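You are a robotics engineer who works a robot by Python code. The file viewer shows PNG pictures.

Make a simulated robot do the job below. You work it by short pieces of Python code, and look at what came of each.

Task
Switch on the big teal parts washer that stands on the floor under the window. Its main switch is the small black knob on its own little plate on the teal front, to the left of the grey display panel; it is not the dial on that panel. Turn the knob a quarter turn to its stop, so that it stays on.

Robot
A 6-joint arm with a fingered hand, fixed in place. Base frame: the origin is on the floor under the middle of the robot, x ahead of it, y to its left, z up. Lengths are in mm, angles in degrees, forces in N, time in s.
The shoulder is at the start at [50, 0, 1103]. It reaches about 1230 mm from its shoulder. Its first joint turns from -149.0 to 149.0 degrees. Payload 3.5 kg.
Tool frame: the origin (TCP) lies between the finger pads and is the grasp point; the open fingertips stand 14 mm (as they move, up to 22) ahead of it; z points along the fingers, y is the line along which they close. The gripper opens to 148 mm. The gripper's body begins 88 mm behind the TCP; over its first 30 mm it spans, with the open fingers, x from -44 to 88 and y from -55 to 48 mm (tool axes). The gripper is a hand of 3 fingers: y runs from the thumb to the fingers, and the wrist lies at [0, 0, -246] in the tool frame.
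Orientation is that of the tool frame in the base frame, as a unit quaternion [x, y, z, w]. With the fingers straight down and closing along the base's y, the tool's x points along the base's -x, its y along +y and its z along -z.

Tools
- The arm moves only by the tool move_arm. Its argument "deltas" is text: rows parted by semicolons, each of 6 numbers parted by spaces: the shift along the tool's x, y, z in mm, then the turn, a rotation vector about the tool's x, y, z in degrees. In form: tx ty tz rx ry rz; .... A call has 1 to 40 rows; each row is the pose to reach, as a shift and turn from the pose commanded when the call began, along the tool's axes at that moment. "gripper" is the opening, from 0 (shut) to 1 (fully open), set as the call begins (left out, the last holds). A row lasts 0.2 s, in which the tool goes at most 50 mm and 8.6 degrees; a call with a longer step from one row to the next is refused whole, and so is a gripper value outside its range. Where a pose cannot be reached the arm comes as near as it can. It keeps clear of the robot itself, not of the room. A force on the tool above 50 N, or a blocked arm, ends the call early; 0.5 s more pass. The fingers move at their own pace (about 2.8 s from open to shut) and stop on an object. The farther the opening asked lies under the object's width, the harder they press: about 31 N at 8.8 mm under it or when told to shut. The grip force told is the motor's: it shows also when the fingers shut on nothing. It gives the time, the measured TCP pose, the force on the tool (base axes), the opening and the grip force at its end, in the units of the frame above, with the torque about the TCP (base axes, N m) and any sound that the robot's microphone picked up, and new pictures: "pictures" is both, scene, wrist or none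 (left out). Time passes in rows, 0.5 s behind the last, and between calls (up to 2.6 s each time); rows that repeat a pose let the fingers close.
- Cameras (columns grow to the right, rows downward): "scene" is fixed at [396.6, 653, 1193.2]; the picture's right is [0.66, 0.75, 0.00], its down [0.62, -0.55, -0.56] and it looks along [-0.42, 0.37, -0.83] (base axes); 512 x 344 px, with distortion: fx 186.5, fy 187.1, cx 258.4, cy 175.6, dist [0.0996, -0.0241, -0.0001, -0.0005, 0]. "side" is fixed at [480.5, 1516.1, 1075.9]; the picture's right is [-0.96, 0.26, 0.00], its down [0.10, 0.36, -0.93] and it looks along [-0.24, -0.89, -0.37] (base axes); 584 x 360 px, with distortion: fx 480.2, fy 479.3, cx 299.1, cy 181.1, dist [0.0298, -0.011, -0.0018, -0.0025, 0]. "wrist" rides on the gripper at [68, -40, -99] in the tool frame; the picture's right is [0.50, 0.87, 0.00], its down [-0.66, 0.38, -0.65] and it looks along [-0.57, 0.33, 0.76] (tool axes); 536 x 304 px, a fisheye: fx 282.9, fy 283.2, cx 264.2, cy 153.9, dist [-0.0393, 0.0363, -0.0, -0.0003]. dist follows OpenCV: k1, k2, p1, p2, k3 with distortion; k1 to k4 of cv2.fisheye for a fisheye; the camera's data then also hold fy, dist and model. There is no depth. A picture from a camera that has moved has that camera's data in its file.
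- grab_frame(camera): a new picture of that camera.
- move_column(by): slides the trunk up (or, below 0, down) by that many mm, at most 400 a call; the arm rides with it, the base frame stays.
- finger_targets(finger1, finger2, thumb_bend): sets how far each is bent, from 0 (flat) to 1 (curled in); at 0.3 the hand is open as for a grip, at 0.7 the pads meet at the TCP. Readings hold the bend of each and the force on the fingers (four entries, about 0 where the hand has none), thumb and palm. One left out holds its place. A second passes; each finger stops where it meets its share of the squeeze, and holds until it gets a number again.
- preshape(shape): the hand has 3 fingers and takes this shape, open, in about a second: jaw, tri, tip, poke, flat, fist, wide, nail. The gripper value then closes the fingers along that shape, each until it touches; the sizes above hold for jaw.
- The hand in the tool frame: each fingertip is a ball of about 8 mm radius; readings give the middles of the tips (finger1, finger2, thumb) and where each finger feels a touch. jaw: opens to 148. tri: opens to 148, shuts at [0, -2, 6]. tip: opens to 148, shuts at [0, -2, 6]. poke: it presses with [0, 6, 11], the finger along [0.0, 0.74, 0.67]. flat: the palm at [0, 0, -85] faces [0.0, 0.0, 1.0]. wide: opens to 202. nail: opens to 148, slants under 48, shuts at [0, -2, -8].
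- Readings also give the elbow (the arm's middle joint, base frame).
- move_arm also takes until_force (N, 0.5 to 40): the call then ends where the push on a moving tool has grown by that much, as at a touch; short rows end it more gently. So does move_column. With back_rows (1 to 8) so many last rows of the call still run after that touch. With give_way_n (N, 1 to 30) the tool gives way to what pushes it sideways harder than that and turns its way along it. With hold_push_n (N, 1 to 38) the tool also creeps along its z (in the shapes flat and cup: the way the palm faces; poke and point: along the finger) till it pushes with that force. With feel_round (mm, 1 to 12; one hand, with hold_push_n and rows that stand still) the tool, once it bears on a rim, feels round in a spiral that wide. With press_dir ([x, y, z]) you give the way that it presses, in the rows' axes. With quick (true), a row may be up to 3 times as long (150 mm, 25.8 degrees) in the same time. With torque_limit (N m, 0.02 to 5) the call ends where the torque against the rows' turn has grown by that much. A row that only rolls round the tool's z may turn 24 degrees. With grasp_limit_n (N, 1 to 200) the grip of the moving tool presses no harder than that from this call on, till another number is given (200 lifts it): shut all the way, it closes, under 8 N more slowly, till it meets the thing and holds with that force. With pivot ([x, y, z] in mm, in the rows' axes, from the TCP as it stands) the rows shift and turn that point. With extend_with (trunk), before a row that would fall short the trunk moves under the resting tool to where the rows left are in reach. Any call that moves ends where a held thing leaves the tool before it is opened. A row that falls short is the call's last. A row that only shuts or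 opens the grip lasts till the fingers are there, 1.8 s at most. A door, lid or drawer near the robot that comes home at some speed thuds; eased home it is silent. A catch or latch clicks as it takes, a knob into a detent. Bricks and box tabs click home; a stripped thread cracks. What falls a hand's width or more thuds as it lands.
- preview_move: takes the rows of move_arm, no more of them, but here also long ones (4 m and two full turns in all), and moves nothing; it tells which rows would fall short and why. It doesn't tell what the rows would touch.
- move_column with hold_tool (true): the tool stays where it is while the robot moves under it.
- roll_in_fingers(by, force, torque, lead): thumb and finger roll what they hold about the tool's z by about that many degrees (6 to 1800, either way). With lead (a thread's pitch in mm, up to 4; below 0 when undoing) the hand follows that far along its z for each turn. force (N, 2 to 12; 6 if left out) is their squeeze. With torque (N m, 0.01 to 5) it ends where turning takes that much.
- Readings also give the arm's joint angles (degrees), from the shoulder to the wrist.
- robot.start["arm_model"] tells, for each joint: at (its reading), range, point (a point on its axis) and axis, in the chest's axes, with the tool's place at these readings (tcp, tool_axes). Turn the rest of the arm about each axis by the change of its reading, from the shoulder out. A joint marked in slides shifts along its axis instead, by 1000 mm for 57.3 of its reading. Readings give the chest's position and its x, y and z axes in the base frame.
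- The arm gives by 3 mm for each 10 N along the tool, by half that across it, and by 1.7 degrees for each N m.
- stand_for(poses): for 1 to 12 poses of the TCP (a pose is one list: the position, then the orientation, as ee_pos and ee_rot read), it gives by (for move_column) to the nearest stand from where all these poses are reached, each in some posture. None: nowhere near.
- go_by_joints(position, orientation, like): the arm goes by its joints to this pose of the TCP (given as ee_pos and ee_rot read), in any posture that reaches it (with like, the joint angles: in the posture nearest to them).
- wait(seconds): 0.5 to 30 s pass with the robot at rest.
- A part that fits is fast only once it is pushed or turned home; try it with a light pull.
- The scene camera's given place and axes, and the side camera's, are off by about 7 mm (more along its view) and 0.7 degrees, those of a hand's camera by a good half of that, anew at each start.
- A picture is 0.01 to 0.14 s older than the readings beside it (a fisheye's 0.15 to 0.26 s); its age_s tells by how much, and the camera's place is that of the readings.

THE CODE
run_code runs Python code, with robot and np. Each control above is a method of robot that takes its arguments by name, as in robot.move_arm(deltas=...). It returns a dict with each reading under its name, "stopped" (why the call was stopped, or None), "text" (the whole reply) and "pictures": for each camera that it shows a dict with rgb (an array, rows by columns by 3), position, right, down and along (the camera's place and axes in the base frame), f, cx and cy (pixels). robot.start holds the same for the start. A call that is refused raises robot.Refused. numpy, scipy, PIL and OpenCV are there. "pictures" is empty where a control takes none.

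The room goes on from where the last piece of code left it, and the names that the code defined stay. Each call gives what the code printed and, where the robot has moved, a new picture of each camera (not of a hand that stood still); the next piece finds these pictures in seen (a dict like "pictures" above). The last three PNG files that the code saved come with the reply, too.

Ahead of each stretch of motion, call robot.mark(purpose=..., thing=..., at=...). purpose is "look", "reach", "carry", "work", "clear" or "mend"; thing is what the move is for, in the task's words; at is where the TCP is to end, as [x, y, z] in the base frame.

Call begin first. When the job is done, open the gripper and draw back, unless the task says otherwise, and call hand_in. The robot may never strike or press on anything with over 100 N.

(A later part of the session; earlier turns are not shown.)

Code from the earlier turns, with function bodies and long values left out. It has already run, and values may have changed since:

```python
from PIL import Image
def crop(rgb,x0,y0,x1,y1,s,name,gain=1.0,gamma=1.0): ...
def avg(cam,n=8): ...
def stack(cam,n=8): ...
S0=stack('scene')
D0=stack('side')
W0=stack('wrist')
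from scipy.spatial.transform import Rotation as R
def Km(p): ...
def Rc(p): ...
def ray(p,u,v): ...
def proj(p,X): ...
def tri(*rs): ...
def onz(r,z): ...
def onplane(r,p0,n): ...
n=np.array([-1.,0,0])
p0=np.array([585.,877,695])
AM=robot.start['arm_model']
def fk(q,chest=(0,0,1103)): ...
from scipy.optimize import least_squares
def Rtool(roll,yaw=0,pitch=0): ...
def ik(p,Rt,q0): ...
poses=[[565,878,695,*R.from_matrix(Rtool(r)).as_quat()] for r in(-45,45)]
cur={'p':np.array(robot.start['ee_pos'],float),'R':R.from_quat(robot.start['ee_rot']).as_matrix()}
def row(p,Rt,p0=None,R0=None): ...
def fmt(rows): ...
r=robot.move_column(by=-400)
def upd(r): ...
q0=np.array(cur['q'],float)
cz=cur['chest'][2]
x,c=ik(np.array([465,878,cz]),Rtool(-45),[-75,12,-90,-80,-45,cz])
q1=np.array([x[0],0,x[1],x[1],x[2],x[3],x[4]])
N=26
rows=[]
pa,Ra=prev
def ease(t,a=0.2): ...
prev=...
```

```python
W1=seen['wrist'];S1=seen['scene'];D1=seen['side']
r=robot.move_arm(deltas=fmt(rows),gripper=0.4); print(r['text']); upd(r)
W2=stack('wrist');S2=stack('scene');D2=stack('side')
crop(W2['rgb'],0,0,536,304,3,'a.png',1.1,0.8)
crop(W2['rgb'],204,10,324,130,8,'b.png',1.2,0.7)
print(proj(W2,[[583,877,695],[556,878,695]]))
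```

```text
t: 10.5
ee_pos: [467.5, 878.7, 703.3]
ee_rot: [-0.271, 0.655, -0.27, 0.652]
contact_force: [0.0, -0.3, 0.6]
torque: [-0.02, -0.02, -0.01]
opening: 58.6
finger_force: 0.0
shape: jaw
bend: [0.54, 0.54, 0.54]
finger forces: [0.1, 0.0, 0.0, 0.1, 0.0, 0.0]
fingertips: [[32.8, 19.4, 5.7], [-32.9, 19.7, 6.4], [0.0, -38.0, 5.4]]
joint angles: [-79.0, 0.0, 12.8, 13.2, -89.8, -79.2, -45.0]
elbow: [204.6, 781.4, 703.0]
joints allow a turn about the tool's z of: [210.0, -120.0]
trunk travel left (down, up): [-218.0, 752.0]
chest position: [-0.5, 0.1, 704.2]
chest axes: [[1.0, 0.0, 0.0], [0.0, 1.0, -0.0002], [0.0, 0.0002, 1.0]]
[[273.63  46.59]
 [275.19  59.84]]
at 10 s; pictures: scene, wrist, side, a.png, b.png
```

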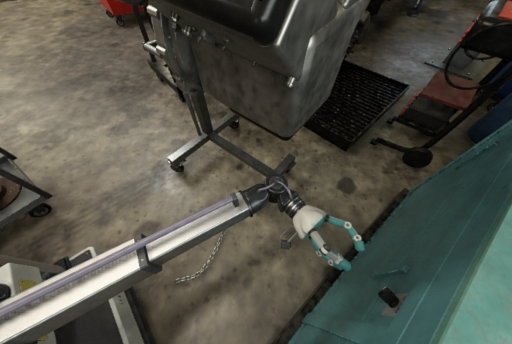

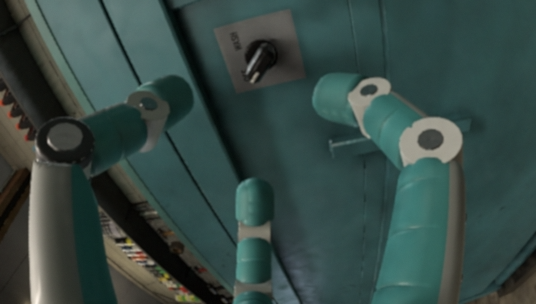

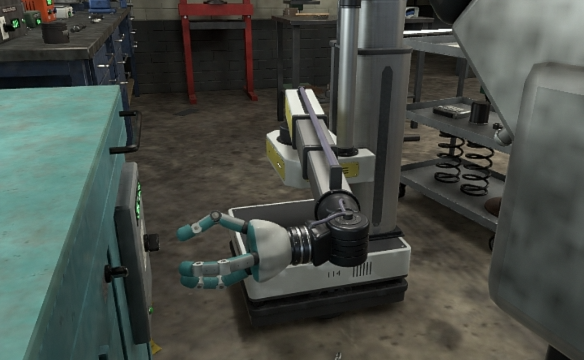

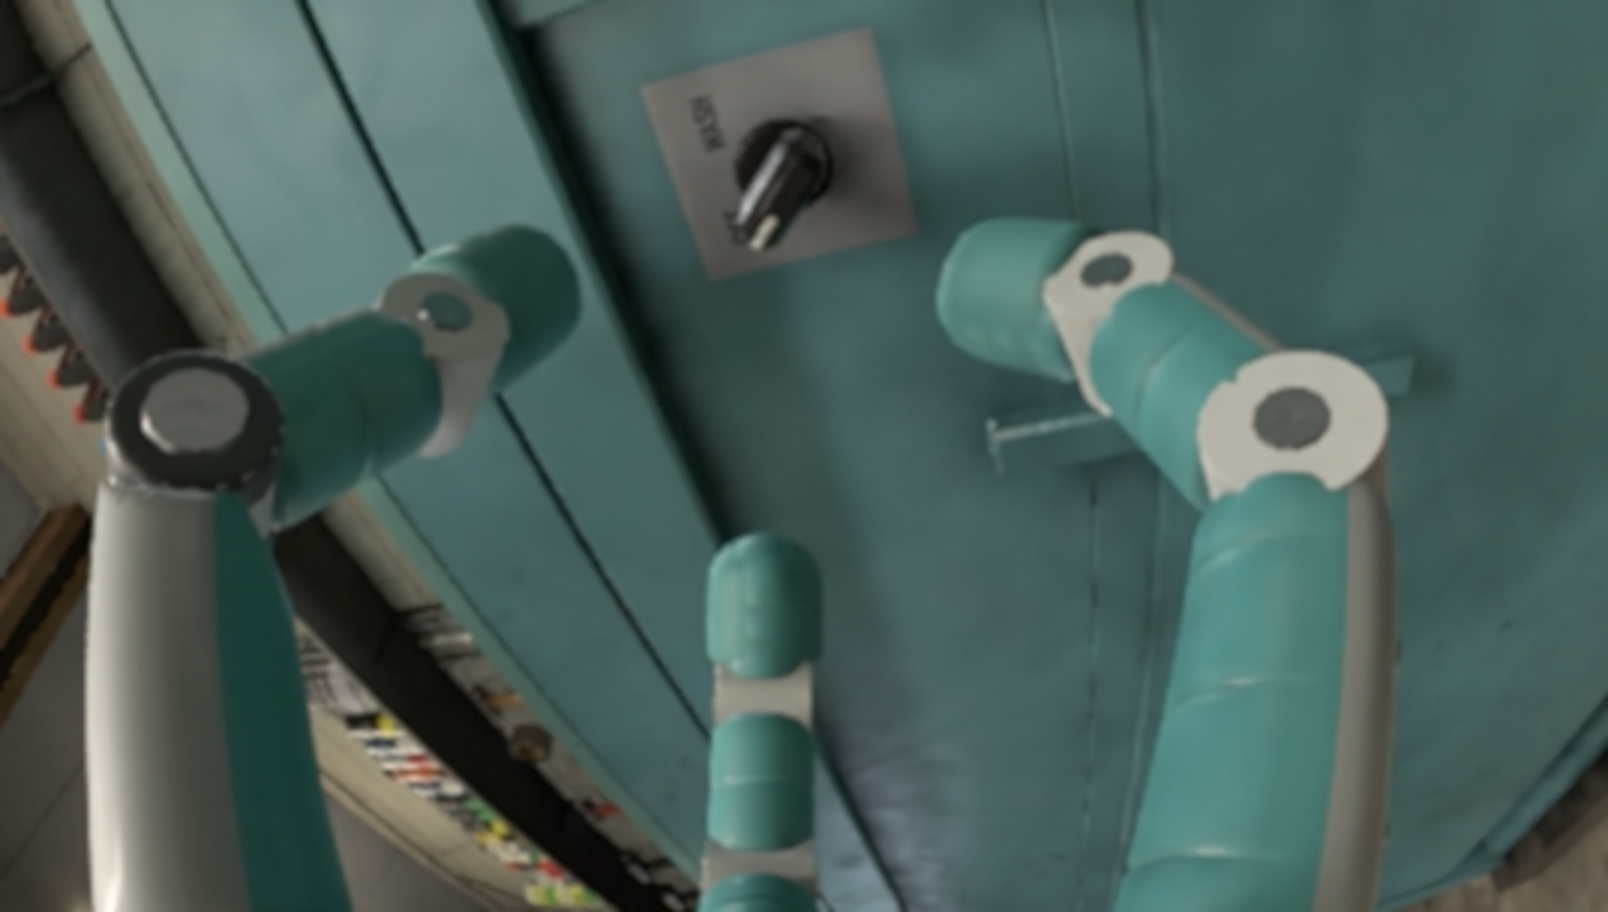

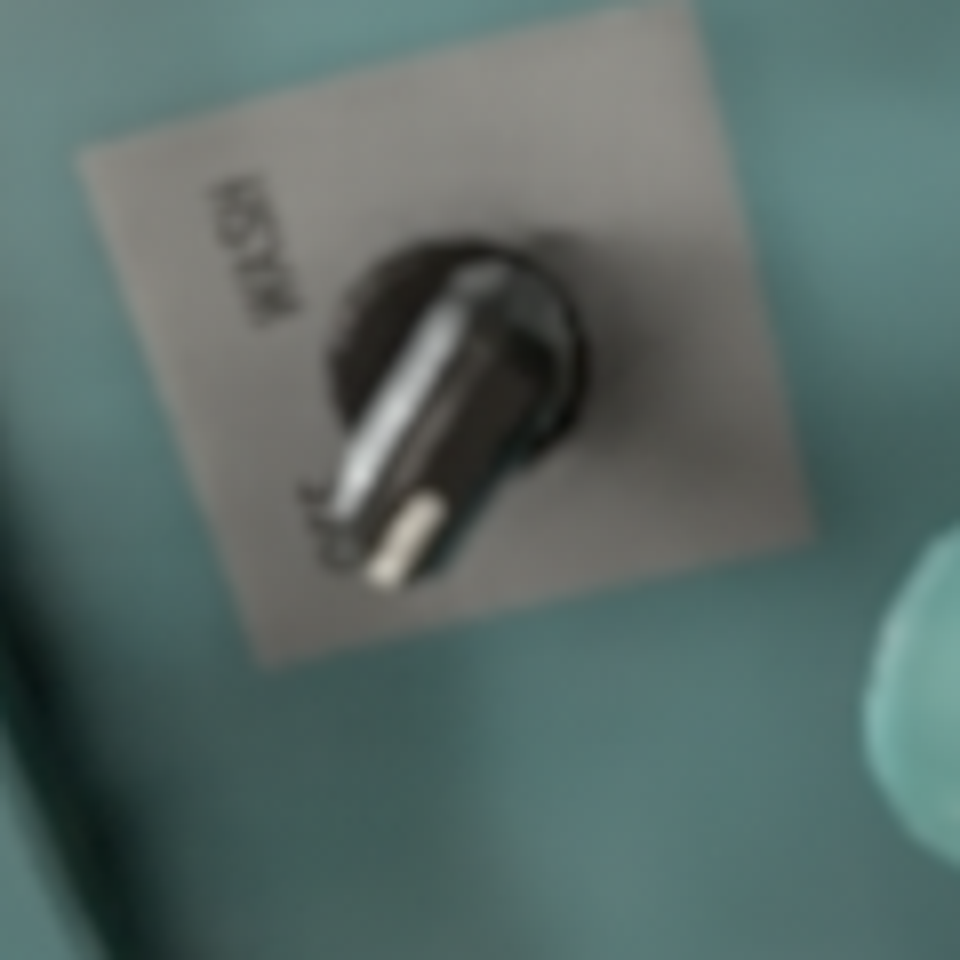

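```python
from PIL import ImageDraw
def tipsw(r): return np.array(r['fingertips'])@R.from_quat(r['ee_rot']).as_matrix().T+np.array(r['ee_pos'])
def overlay(p,box,s,name,pts=(),balls=(),lines=(),gain=1.2,gamma=0.7):
    x0,y0,x1,y1=box
    a=(np.clip((p['rgb'][y0:y1,x0:x1]/255.0)**gamma*gain,0,1)*255).astype(np.uint8)
    im=Image.fromarray(a).resize(((x1-x0)*s,(y1-y0)*s),Image.BICUBIC); d=ImageDraw.Draw(im)
    T=lambda uv:((uv[0]-x0+.5)*s,(uv[1]-y0+.5)*s)
    for X in pts:
        u,v=T(proj(p,X)[0]); d.line([u-6,v,u+6,v],fill='red');d.line([u,v-6,u,v+6],fill='red')
    for X,rad in balls:
        w=X-p['position'];w/=np.linalg.norm(w);e1=np.cross(w,[0,0,1.]);e1/=np.linalg.norm(e1);e2=np.cross(w,e1)
        c=[X+rad*(np.cos(t)*e1+np.sin(t)*e2) for t in np.linspace(0,2*np.pi,40)]
        d.line([T(u) for u in proj(p,c)],fill='yellow')
    for L in lines: d.line([T(u) for u in proj(p,L)],fill='red')
    im.save(name)
r2=r;T2=tipsw(r);print(T2)
overlay(W2,(130,0,400,240),4,'a.png',balls=[(t,8) for t in T2])
overlay(S2,(310,210,420,320),9,'b.png',balls=[(t,8) for t in T2])
overlay(D2,(95,200,235,300),9,'c.png',balls=[(t,8) for t in T2])
print({a:b for a,b in W2.items() if a!='rgb'})
```

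```text
[[473.03 869.24 666.36]
 [473.95 915.89 712.62]
 [473.01 851.81 730.13]]
{'position': array([366. , 803.1, 683.4]), 'right': array([-0.  ,  0.26, -0.97]), 'down': array([-0.65,  0.73,  0.2 ]), 'along': array([0.76, 0.63, 0.17]), 'f': 282.9, 'cx': 264.2, 'cy': 153.9, 'fy': 283.2, 'dist': array([-0.04,  0.04, -0.  , -0.  ]), 'model': 'fisheye', 'age_s': 0.231}
at 10 s; pictures: a.png, b.png, c.png
```

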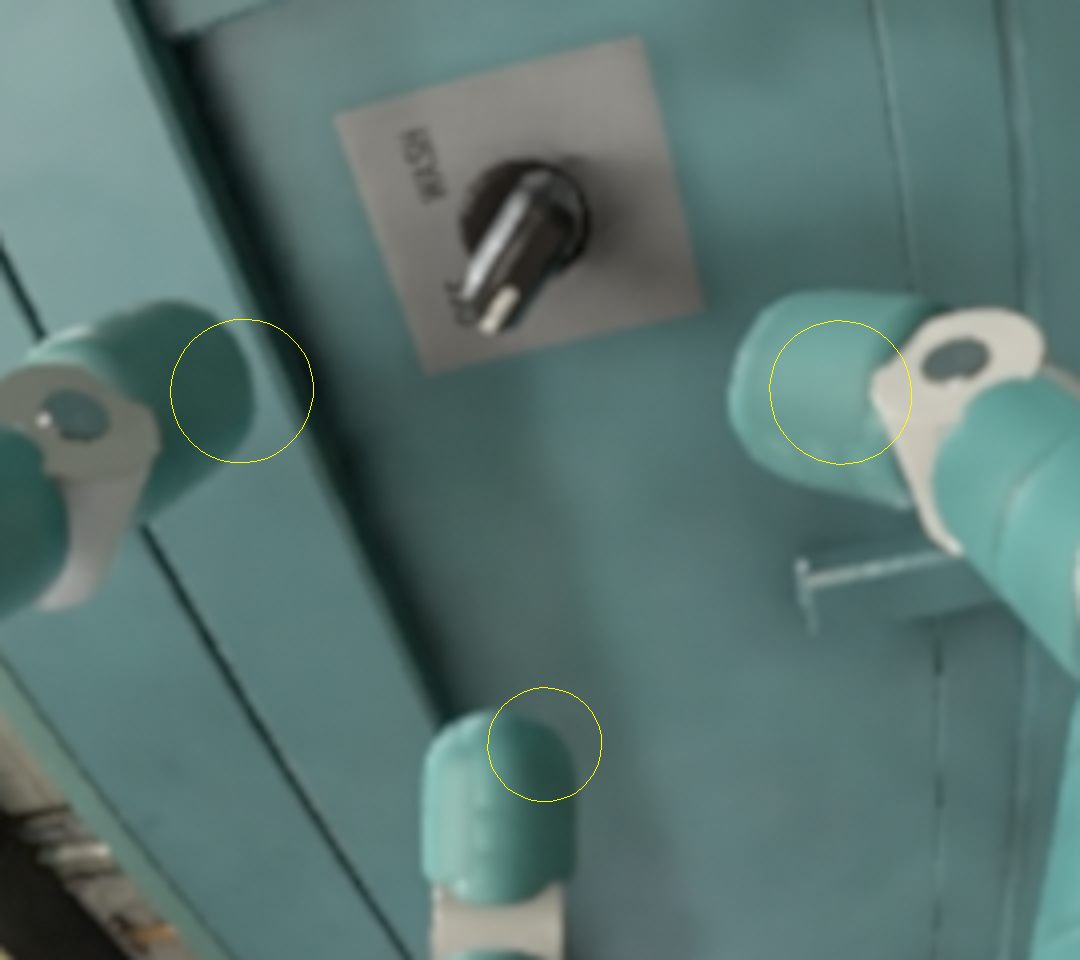

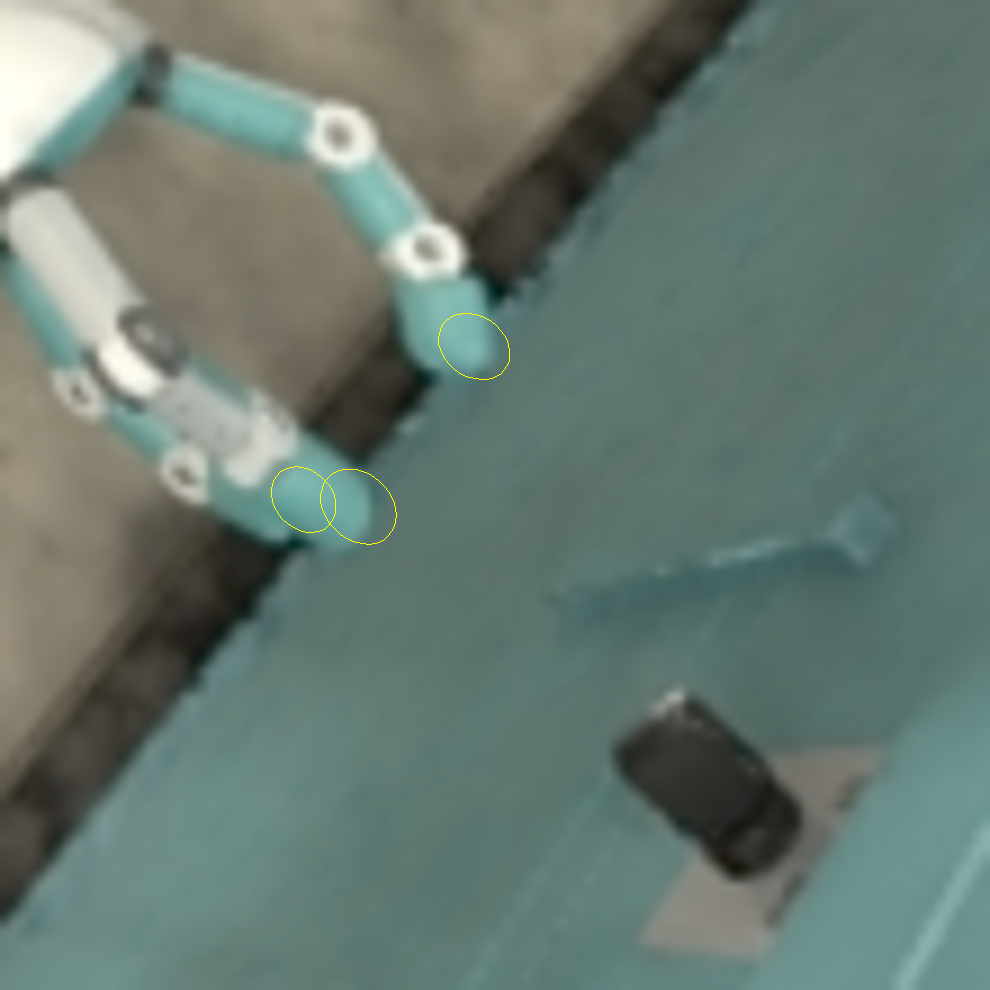

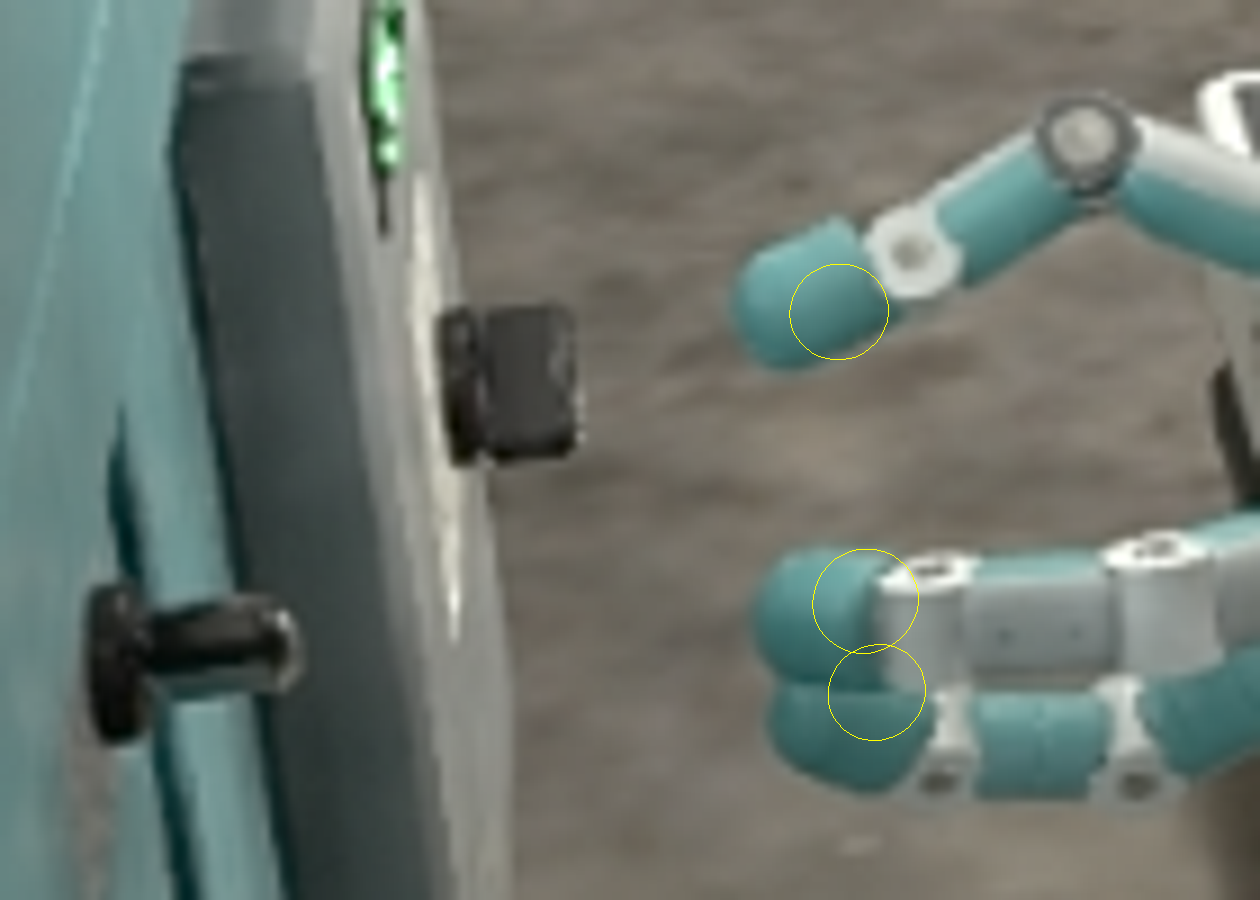

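```python
def c2p(x,y,x0,y0,s): return np.array([x0+x/s-.5,y0+y/s-.5])
def adj(p,e,local=False):
    q=dict(p);Rm=Rc(p); q['position']=np.array(p['position'])+Rm@e[:3]
    Rn=Rm@R.from_rotvec(np.radians(e[3:6])).as_matrix(); q['right'],q['down'],q['along']=Rn.T; return q
T0=tipsw(robot.start)
# params: eS(6) eD(6) eW(6) C(3) yaw half hb htop rtip
def model(x):
    C=x[18:21];Rz=R.from_euler('z',x[21],degrees=True).as_matrix()
    return lambda a,b,c: C+Rz@np.array([-a,b,c])   # a: out of the plate, b: left, c: up
obs_extra=[]
def res(x):
    S=adj(S2,x[:6]);D=adj(D2,x[6:12]);Wa=adj(W2,x[12:18]);Wb=adj(W0,x[12:18]);M=model(x);h=x[22];hb=x[23];ht=x[24]
    out=list(x[:6]/[4,4,7,.45,.45,.45])+list(x[6:12]/[4,4,7,.45,.45,.45])+list(x[12:18]/[3,3,4,.3,.3,.3])+[x[21]/2]
    def o(p,X,uv,s): out.extend((proj(p,X)[0]-np.array(uv))/s)
    o(Wa,M(0,-h,h),(212.9,28.5),.5);o(Wa,M(0,-h,-h),(289.5,8.5),.5);o(Wa,M(0,h,-h),(306,77),.5);o(Wa,M(0,h,h),(236,93.5),.5)
    o(S,M(0,-h,-h),(380.4,314.4),.6);o(Wb,M(0,-h,-h),(195.7,295.7),1);o(Wb,M(0,h,-h),(214.8,298.7),1)
    o(Wa,M(hb/2,0,0),c2p(460,360,204,10,8),1);o(S,M(hb/2,0,0),(393.6,302.3),.7);o(D,M(hb/2,0,0),(107.3,273.2),.6)
    o(Wa,M(ht,0,0),c2p(440,505,204,10,8),1.5);o(S,M(ht,0,0),(381.6,290.2),.7);o(D,M(ht,0,0),(126.8,271.2),.7)
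    # fingertips
    o(Wa,T2[0],c2p(812,385,130,0,4),2.5);o(Wa,T2[2],c2p(172,385,130,0,4),2.5);o(Wa,T2[1],c2p(500,775,130,0,4),np.array([1,5]))
    o(D,T2[2],c2p(790,312,95,200,9),1);o(D,T2[1],c2p(815,615,95,200,9),1);o(D,T2[0],c2p(828,722,95,200,9),1.5)
    o(S,T2[1],c2p(452,338,310,210,9),.8);o(S,T2[2],c2p(330,510,310,210,9),.8)
    o(D,T0[1],c2p(262,550,400,0,5),1);o(D,T0[2],c2p(238,475,400,0,5),1)
    o(S,T0[1],c2p(935,757,0,0,6),1);o(S,T0[2],c2p(540,795,0,0,6),1)
    for f in obs_extra: f(x,o,S,D,M)
    return np.array(out)
x0=np.r_[np.zeros(18),585,877,700,0,28,8,32]
sol=least_squares(res,x0);X=sol.x;print(X[:6],X[6:12],X[12:18],X[18:],sol.cost);print(sol.fun)
print('sd',np.sqrt(np.diag(np.linalg.inv(sol.jac.T@sol.jac)))[18:])
def knoblines(x,ang=45,rb=12.5,L=12.5,t=4.5):
    M=model(x);h=x[22];hb=x[23];ht=x[24];Ls=[[M(0,a*h,b*h) for a,b in[(-1,-1),(-1,1),(1,1),(1,-1),(-1,-1)]]]
    for a in(0,hb): Ls.append([M(a,rb*np.cos(u),rb*np.sin(u)) for u in np.linspace(0,2*np.pi,30)])
    d=np.array([np.sin(np.radians(ang)),np.cos(np.radians(ang))]);e=np.array([d[1],-d[0]])
    cs=[(-1,-1),(-1,1),(1,1),(1,-1),(-1,-1)]
    for a in(hb,ht): Ls.append([M(a,*(i*L*d+j*t*e)) for i,j in cs])
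    for i,j in cs[:4]: Ls.append([M(a,*(i*L*d+j*t*e)) for a in(hb,ht)])
    return Ls
overlay(adj(W2,X[12:18]),(150,0,360,125),6,'a.png',balls=[(t,8) for t in T2],lines=knoblines(X))
overlay(adj(S2,X[:6]),(310,210,420,320),9,'b.png',balls=[(t,8) for t in T2],lines=knoblines(X))
overlay(adj(D2,X[6:12]),(95,200,235,300),9,'c.png',balls=[(t,8) for t in T2],lines=knoblines(X))
```

```text
[ 1.75  0.31 -0.13 -0.22  0.18 -0.82] [ 0.85 -0.17  6.58 -0.03  0.5   0.19] [ 5.53 -1.26  4.94 -0.18  0.13 -0.13] [582.54 882.32 700.8   -0.83  30.18   8.56  30.58] 21.486693166201672
[ 0.44  0.08 -0.02 -0.5   0.39 -1.82  0.21 -0.04  0.94 -0.06  1.11  0.41
  1.84 -0.42  1.24 -0.6   0.42 -0.44 -0.42 -0.86  0.79  0.71 -0.06 -0.61
  0.35  0.25 -0.62  0.17  0.35  0.12 -0.39 -0.03  1.33 -0.03  0.26  0.49
 -0.73 -0.13  0.56  1.55 -2.78  0.07 -0.59  0.64 -0.55 -1.05  0.53  0.7
  0.64  0.39 -1.03 -0.39  0.84 -0.2  -0.28 -0.14 -1.34 -0.47  1.46  0.04
 -0.56 -1.13 -0.14  1.36  0.4  -0.89  0.53  0.39 -0.03]
sd [1.28 0.87 0.65 0.83 0.35 2.18 1.14]
at 10 s; pictures: a.png, b.png, c.png
```

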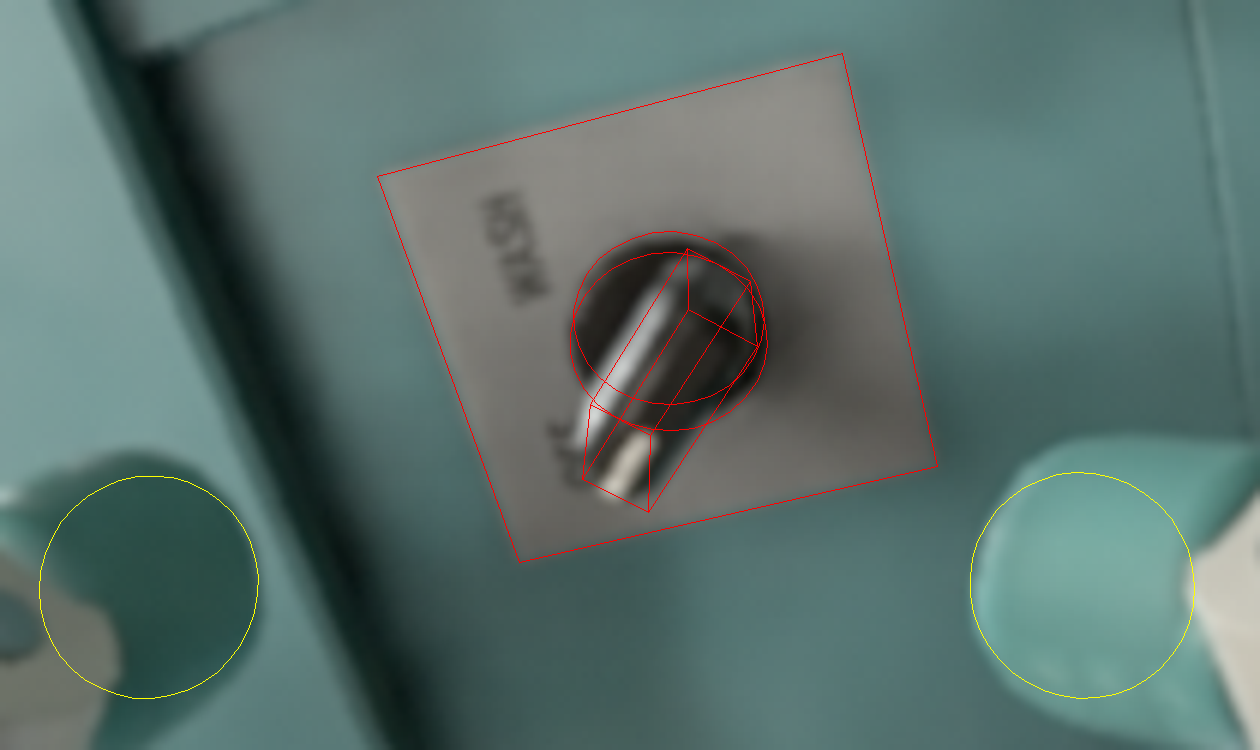

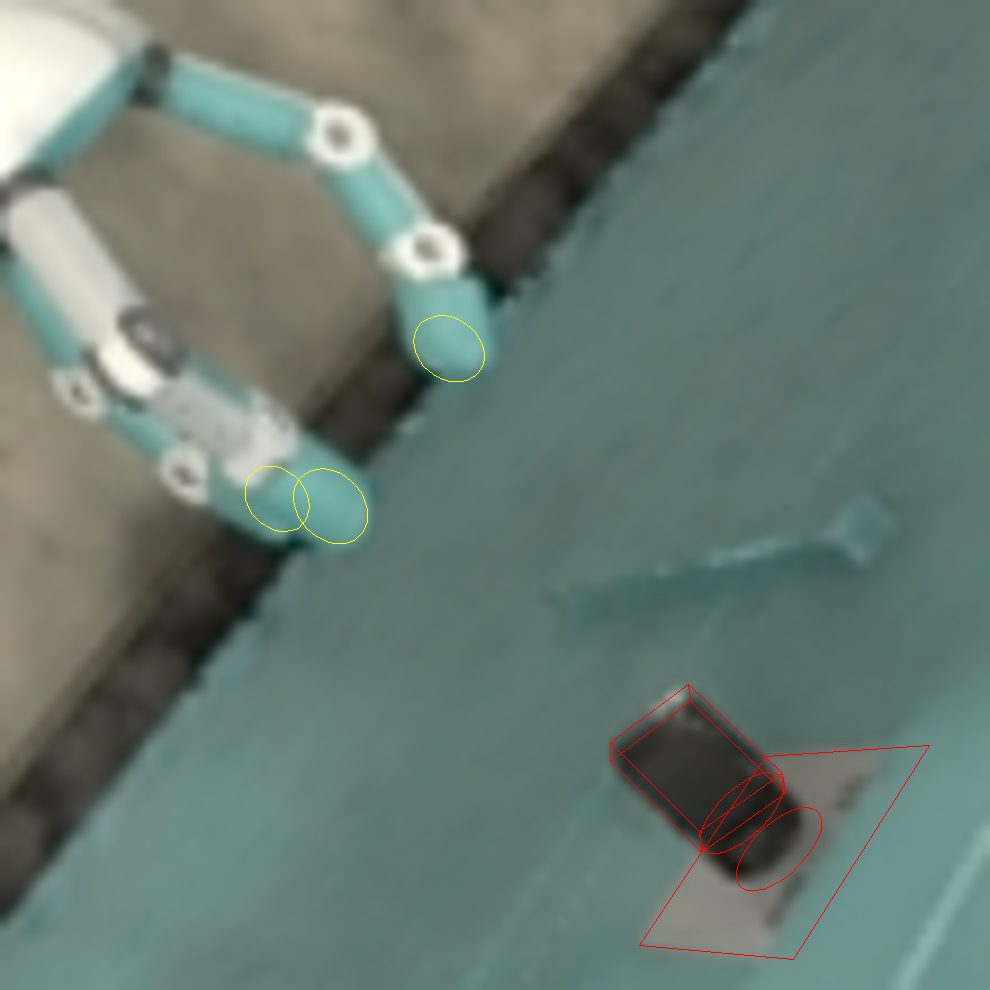

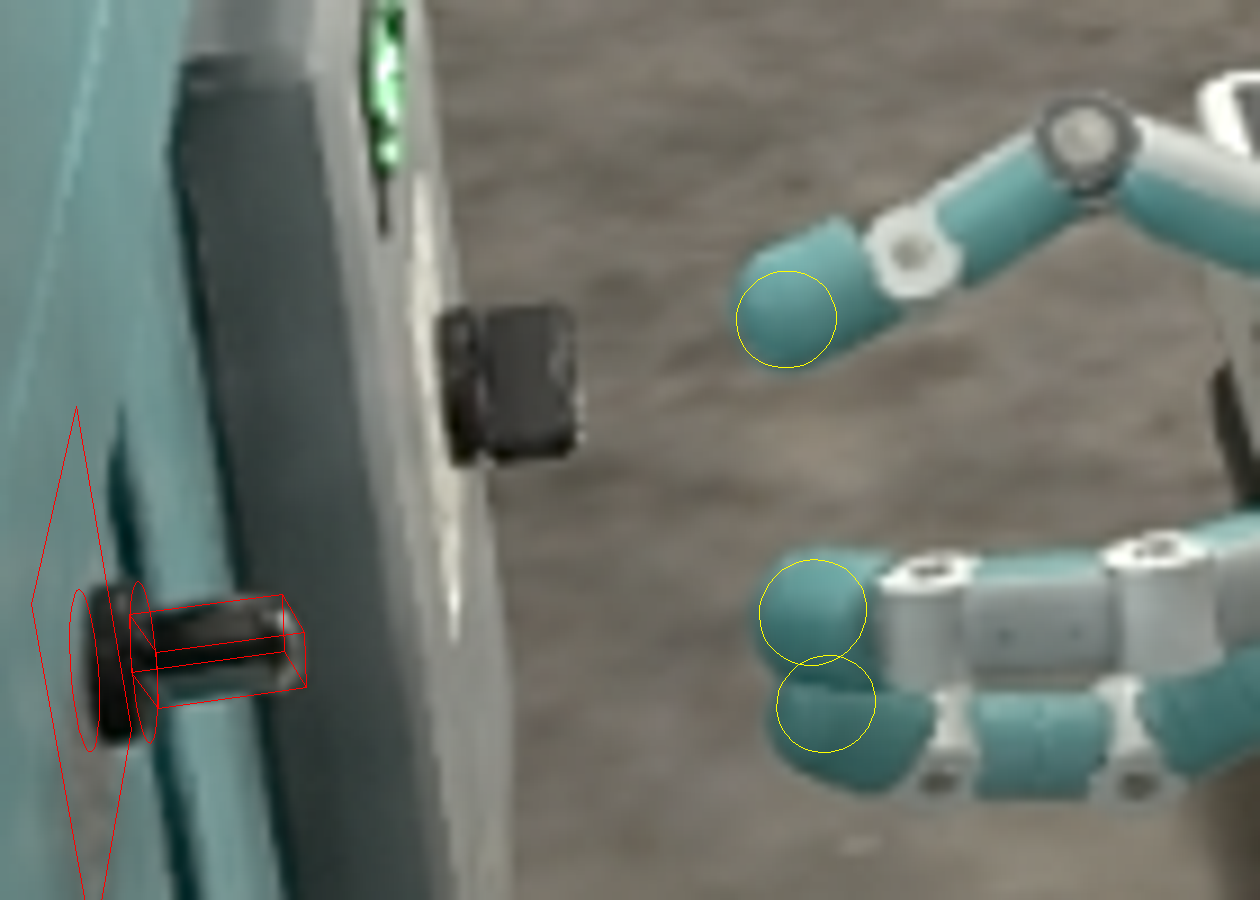

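```python
G=np.array([556,882.3,700.8]);RG=Rtool(-45,-0.3)
full=row(G,RG);print(full)
N=8;rows=[]
for i in range(1,N+1):
    s=ease(i/N,0.35); s2=ease(min(1,i/5),0.35)
    rows.append(np.r_[full[:2]*s2,full[2]*s,full[3:]*s2])
pv=robot.preview_move(deltas=fmt(rows))['text'];print(pv)
if 'every row is in reach' in pv:
    robot.mark(purpose='reach',thing="parts washer's main switch knob",at=G.tolist())
    r=robot.move_arm(deltas=fmt(rows),gripper=0.3);print(r['text']);upd(r);r3=r;T3=tipsw(r)
    W3=stack('wrist');S3=stack('scene');D3=stack('side')
    overlay(adj(W3,X[12:18]),(140,30,380,240),5,'a.png',balls=[(t,8) for t in T3],lines=knoblines(X))
    overlay(adj(S3,X[:6]),(330,230,430,330),9,'b.png',balls=[(t,8) for t in T3],lines=knoblines(X))
    overlay(adj(D3,X[6:12]),(85,220,205,320),9,'c.png',balls=[(t,8) for t in T3],lines=knoblines(X))
```

```text
[-1.07  4.05 88.51  0.38  0.02 -0.03]
every row is in reach
fingertips at the last pose, as now bent (base frame): [[561.0, 872.0, 664.0], [561.0, 919.0, 711.0], [560.0, 855.0, 728.0]]
t: 12.5
ee_pos: [555.8, 881.9, 702.5]
ee_rot: [-0.271, 0.655, -0.271, 0.652]
contact_force: [-0.2, 1.0, -0.4]
torque: [0.03, -0.01, -0.02]
opening: 44.4
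finger_force: 0.0
shape: jaw
bend: [0.58, 0.58, 0.58]
finger forces: [0.0, 0.0, 0.0, 0.0, 0.0, 0.1]
fingertips: [[26.3, 15.3, 6.5], [-26.0, 14.8, 5.8], [0.0, -30.6, 5.7]]
joint angles: [-73.6, 0.0, 13.5, 13.9, -89.7, -73.7, -45.0]
elbow: [276.7, 786.1, 702.7]
joints allow a turn about the tool's z of: [0.0, 0.0]
trunk travel left (down, up): [-218.0, 752.0]
chest position: [-0.5, 0.2, 704.0]
chest axes: [[1.0, 0.0, 0.0], [0.0, 1.0, -0.0002], [0.0, 0.0002, 1.0]]
at 13 s; pictures: scene, wrist, side, a.png, b.png, c.png
```

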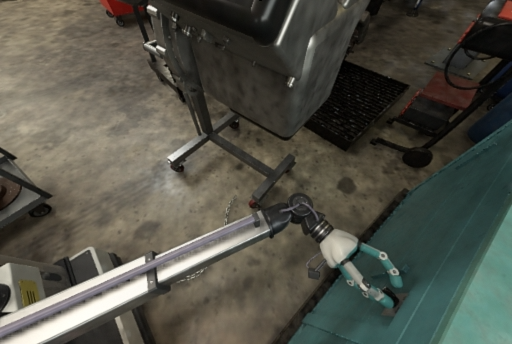

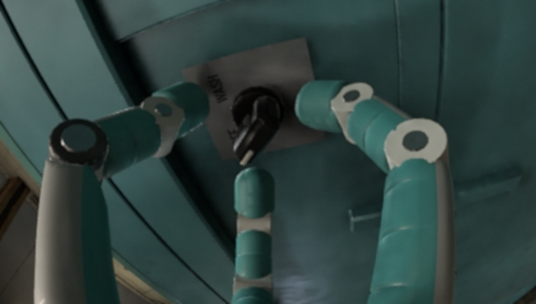

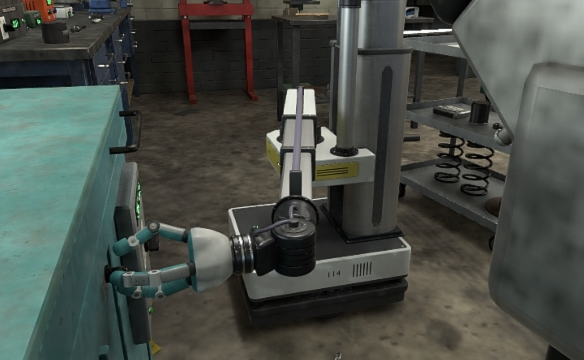

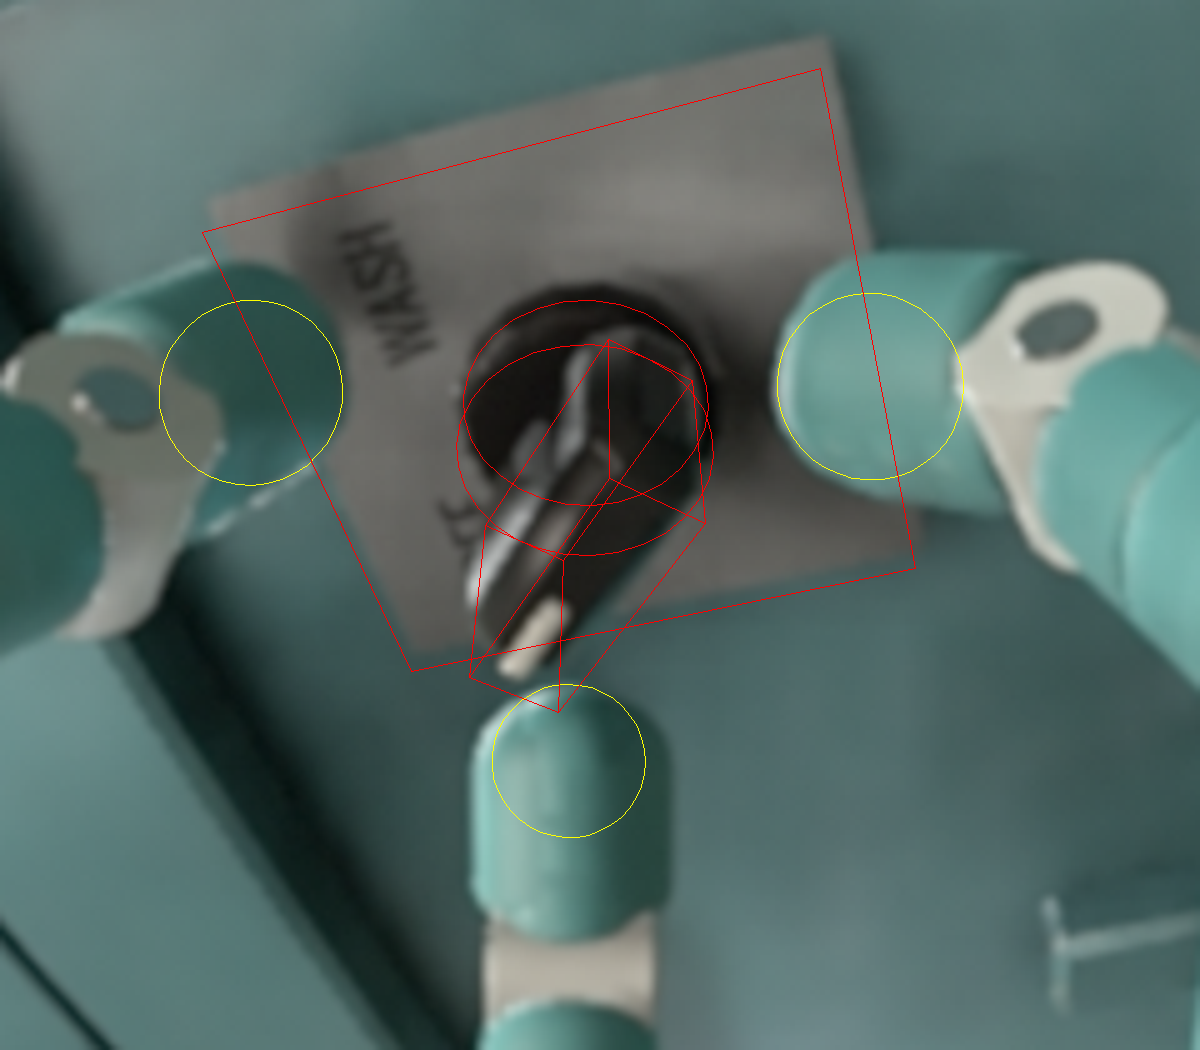

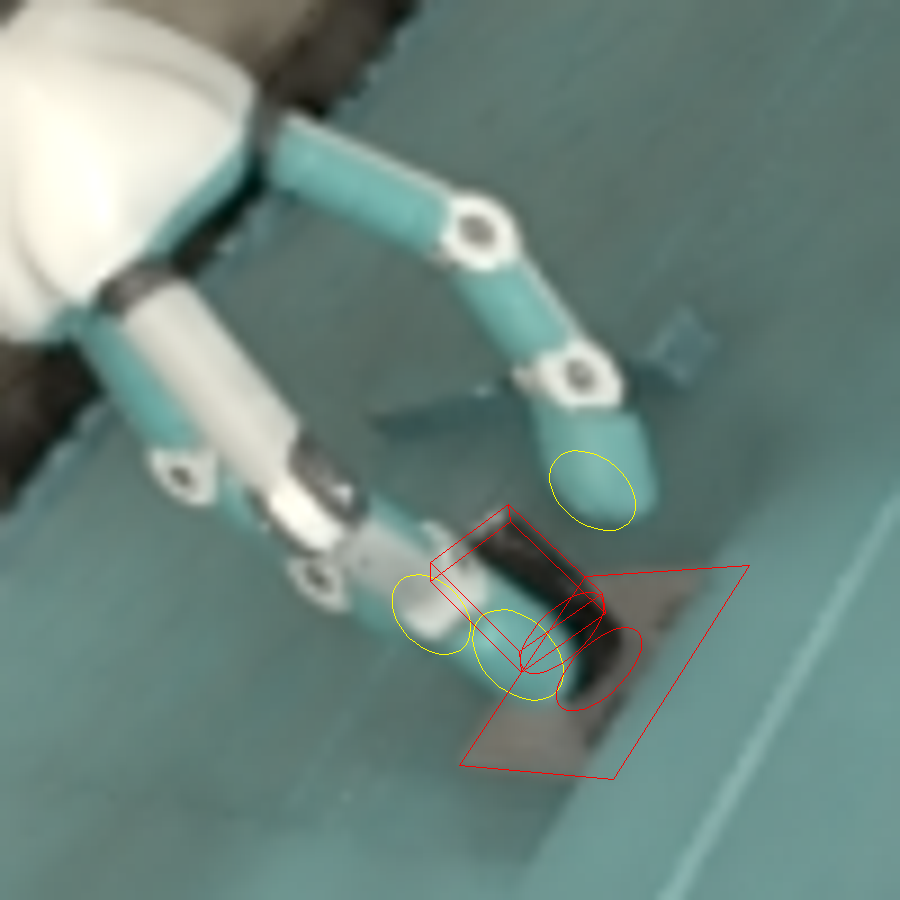

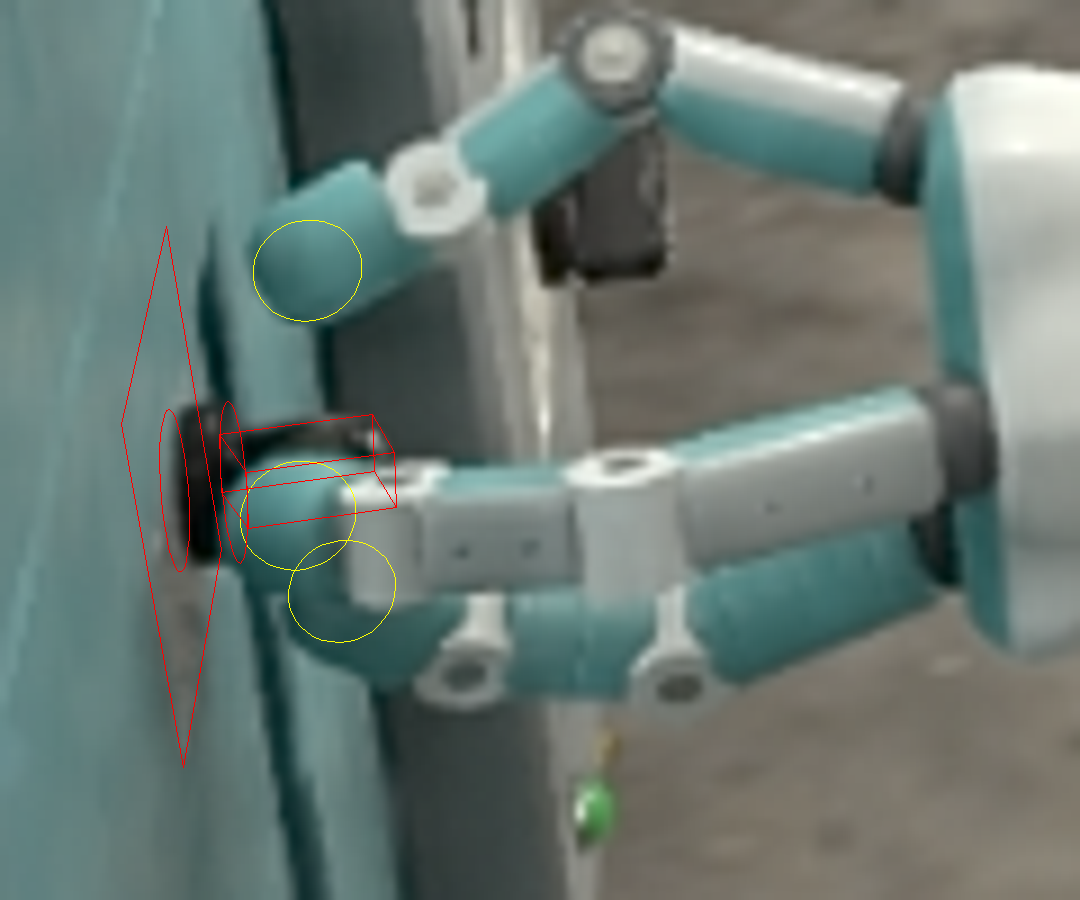

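```python
def ex3(x,o,S,D,M):
    Wc=adj(W3,x[12:18]);h=x[22];hb=x[23];ht=x[24]
    o(Wc,M(0,-h,h),c2p(207,200,140,30,5),.5);o(Wc,M(0,-h,-h),c2p(829,34,140,30,5),.5);o(Wc,M(0,h,-h),c2p(927,552,140,30,5),.6);o(Wc,M(0,h,h),c2p(416,654,140,30,5),.6)
    o(Wc,M(hb/2,0,0),c2p(588,410,140,30,5),1.2)
    o(Wc,T3[0],c2p(868,385,140,30,5),2.5);o(Wc,T3[2],c2p(252,385,140,30,5),2.5);o(Wc,T3[1],c2p(571,765,140,30,5),np.array([1,3]))
    o(D,T3[2],c2p(303,268,85,220,9),1);o(D,T3[1],c2p(295,518,85,220,9),1)
    o(S,T3[1],c2p(603,480,330,230,9),.8);o(S,T3[2],c2p(530,655,330,230,9),.8)
obs_extra[:]=[ex3]
sol=least_squares(res,X);X=sol.x;print(X[:6],X[6:12],X[12:18],X[18:],sol.cost);print(sol.fun)
print('sd',np.sqrt(np.diag(np.linalg.inv(sol.jac.T@sol.jac)))[18:])
overlay(adj(W3,X[12:18]),(140,30,380,240),5,'a.png',balls=[(t,8) for t in T3],lines=knoblines(X))
overlay(adj(W2,X[12:18]),(150,0,360,125),6,'b.png',balls=[(t,8) for t in T2],lines=knoblines(X))
M=model(X);print('axis in tool',cur['R'].T@(M(19,0,0)-cur['p']))
print(robot.preview_move(deltas=fmt([[0,0,0,0,0,a] for a in range(10,101,10)]))['text'])
```

```text
[ 0.94 -0.11  0.37 -0.36  0.17 -0.64] [ 0.56 -0.1   7.27 -0.03  0.52  0.16] [5.24 1.56 0.38 0.52 0.3  0.05] [583.64 880.56 699.5   -0.42  31.3   10.87  31.83] 49.08106329400954
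[ 0.24 -0.03  0.05 -0.81  0.39 -1.41  0.14 -0.02  1.04 -0.07  1.17  0.35
  1.75  0.52  0.1   1.73  0.99  0.17 -0.21 -1.36 -1.26  1.83 -2.83  1.09
  0.04  0.11 -0.01  0.3   1.83 -0.93  0.82 -0.39  2.69  0.28 -0.03  0.42
 -0.89 -0.15  0.68  1.84 -3.58 -0.12 -0.65  0.68 -0.55 -2.24  0.11  1.92
  0.36  0.41 -1.53 -0.58  0.78 -0.39 -0.3  -0.27 -1.34  0.29  0.71  0.88
 -1.25 -1.08 -0.15  1.38  0.39 -0.88  0.49  0.35  0.14  0.5   1.86 -0.89
  1.73 -1.2  -1.04 -0.29  0.65  0.66  0.04 -0.73 -0.41  0.9   0.18 -0.38
 -1.12  0.25  0.23  0.09 -0.32 -0.61  0.52 -0.75 -0.96]
sd [0.81 0.63 0.38 0.48 0.21 1.55 0.97]
axis in tool [2.93 1.26 8.86]
every row is in reach
fingertips at the last pose, as now bent (base frame): [[561.0, 912.0, 698.0], [560.0, 869.0, 728.0], [560.0, 864.0, 676.0]]
at 13 s; pictures: scene, wrist, side, a.png, b.png
```

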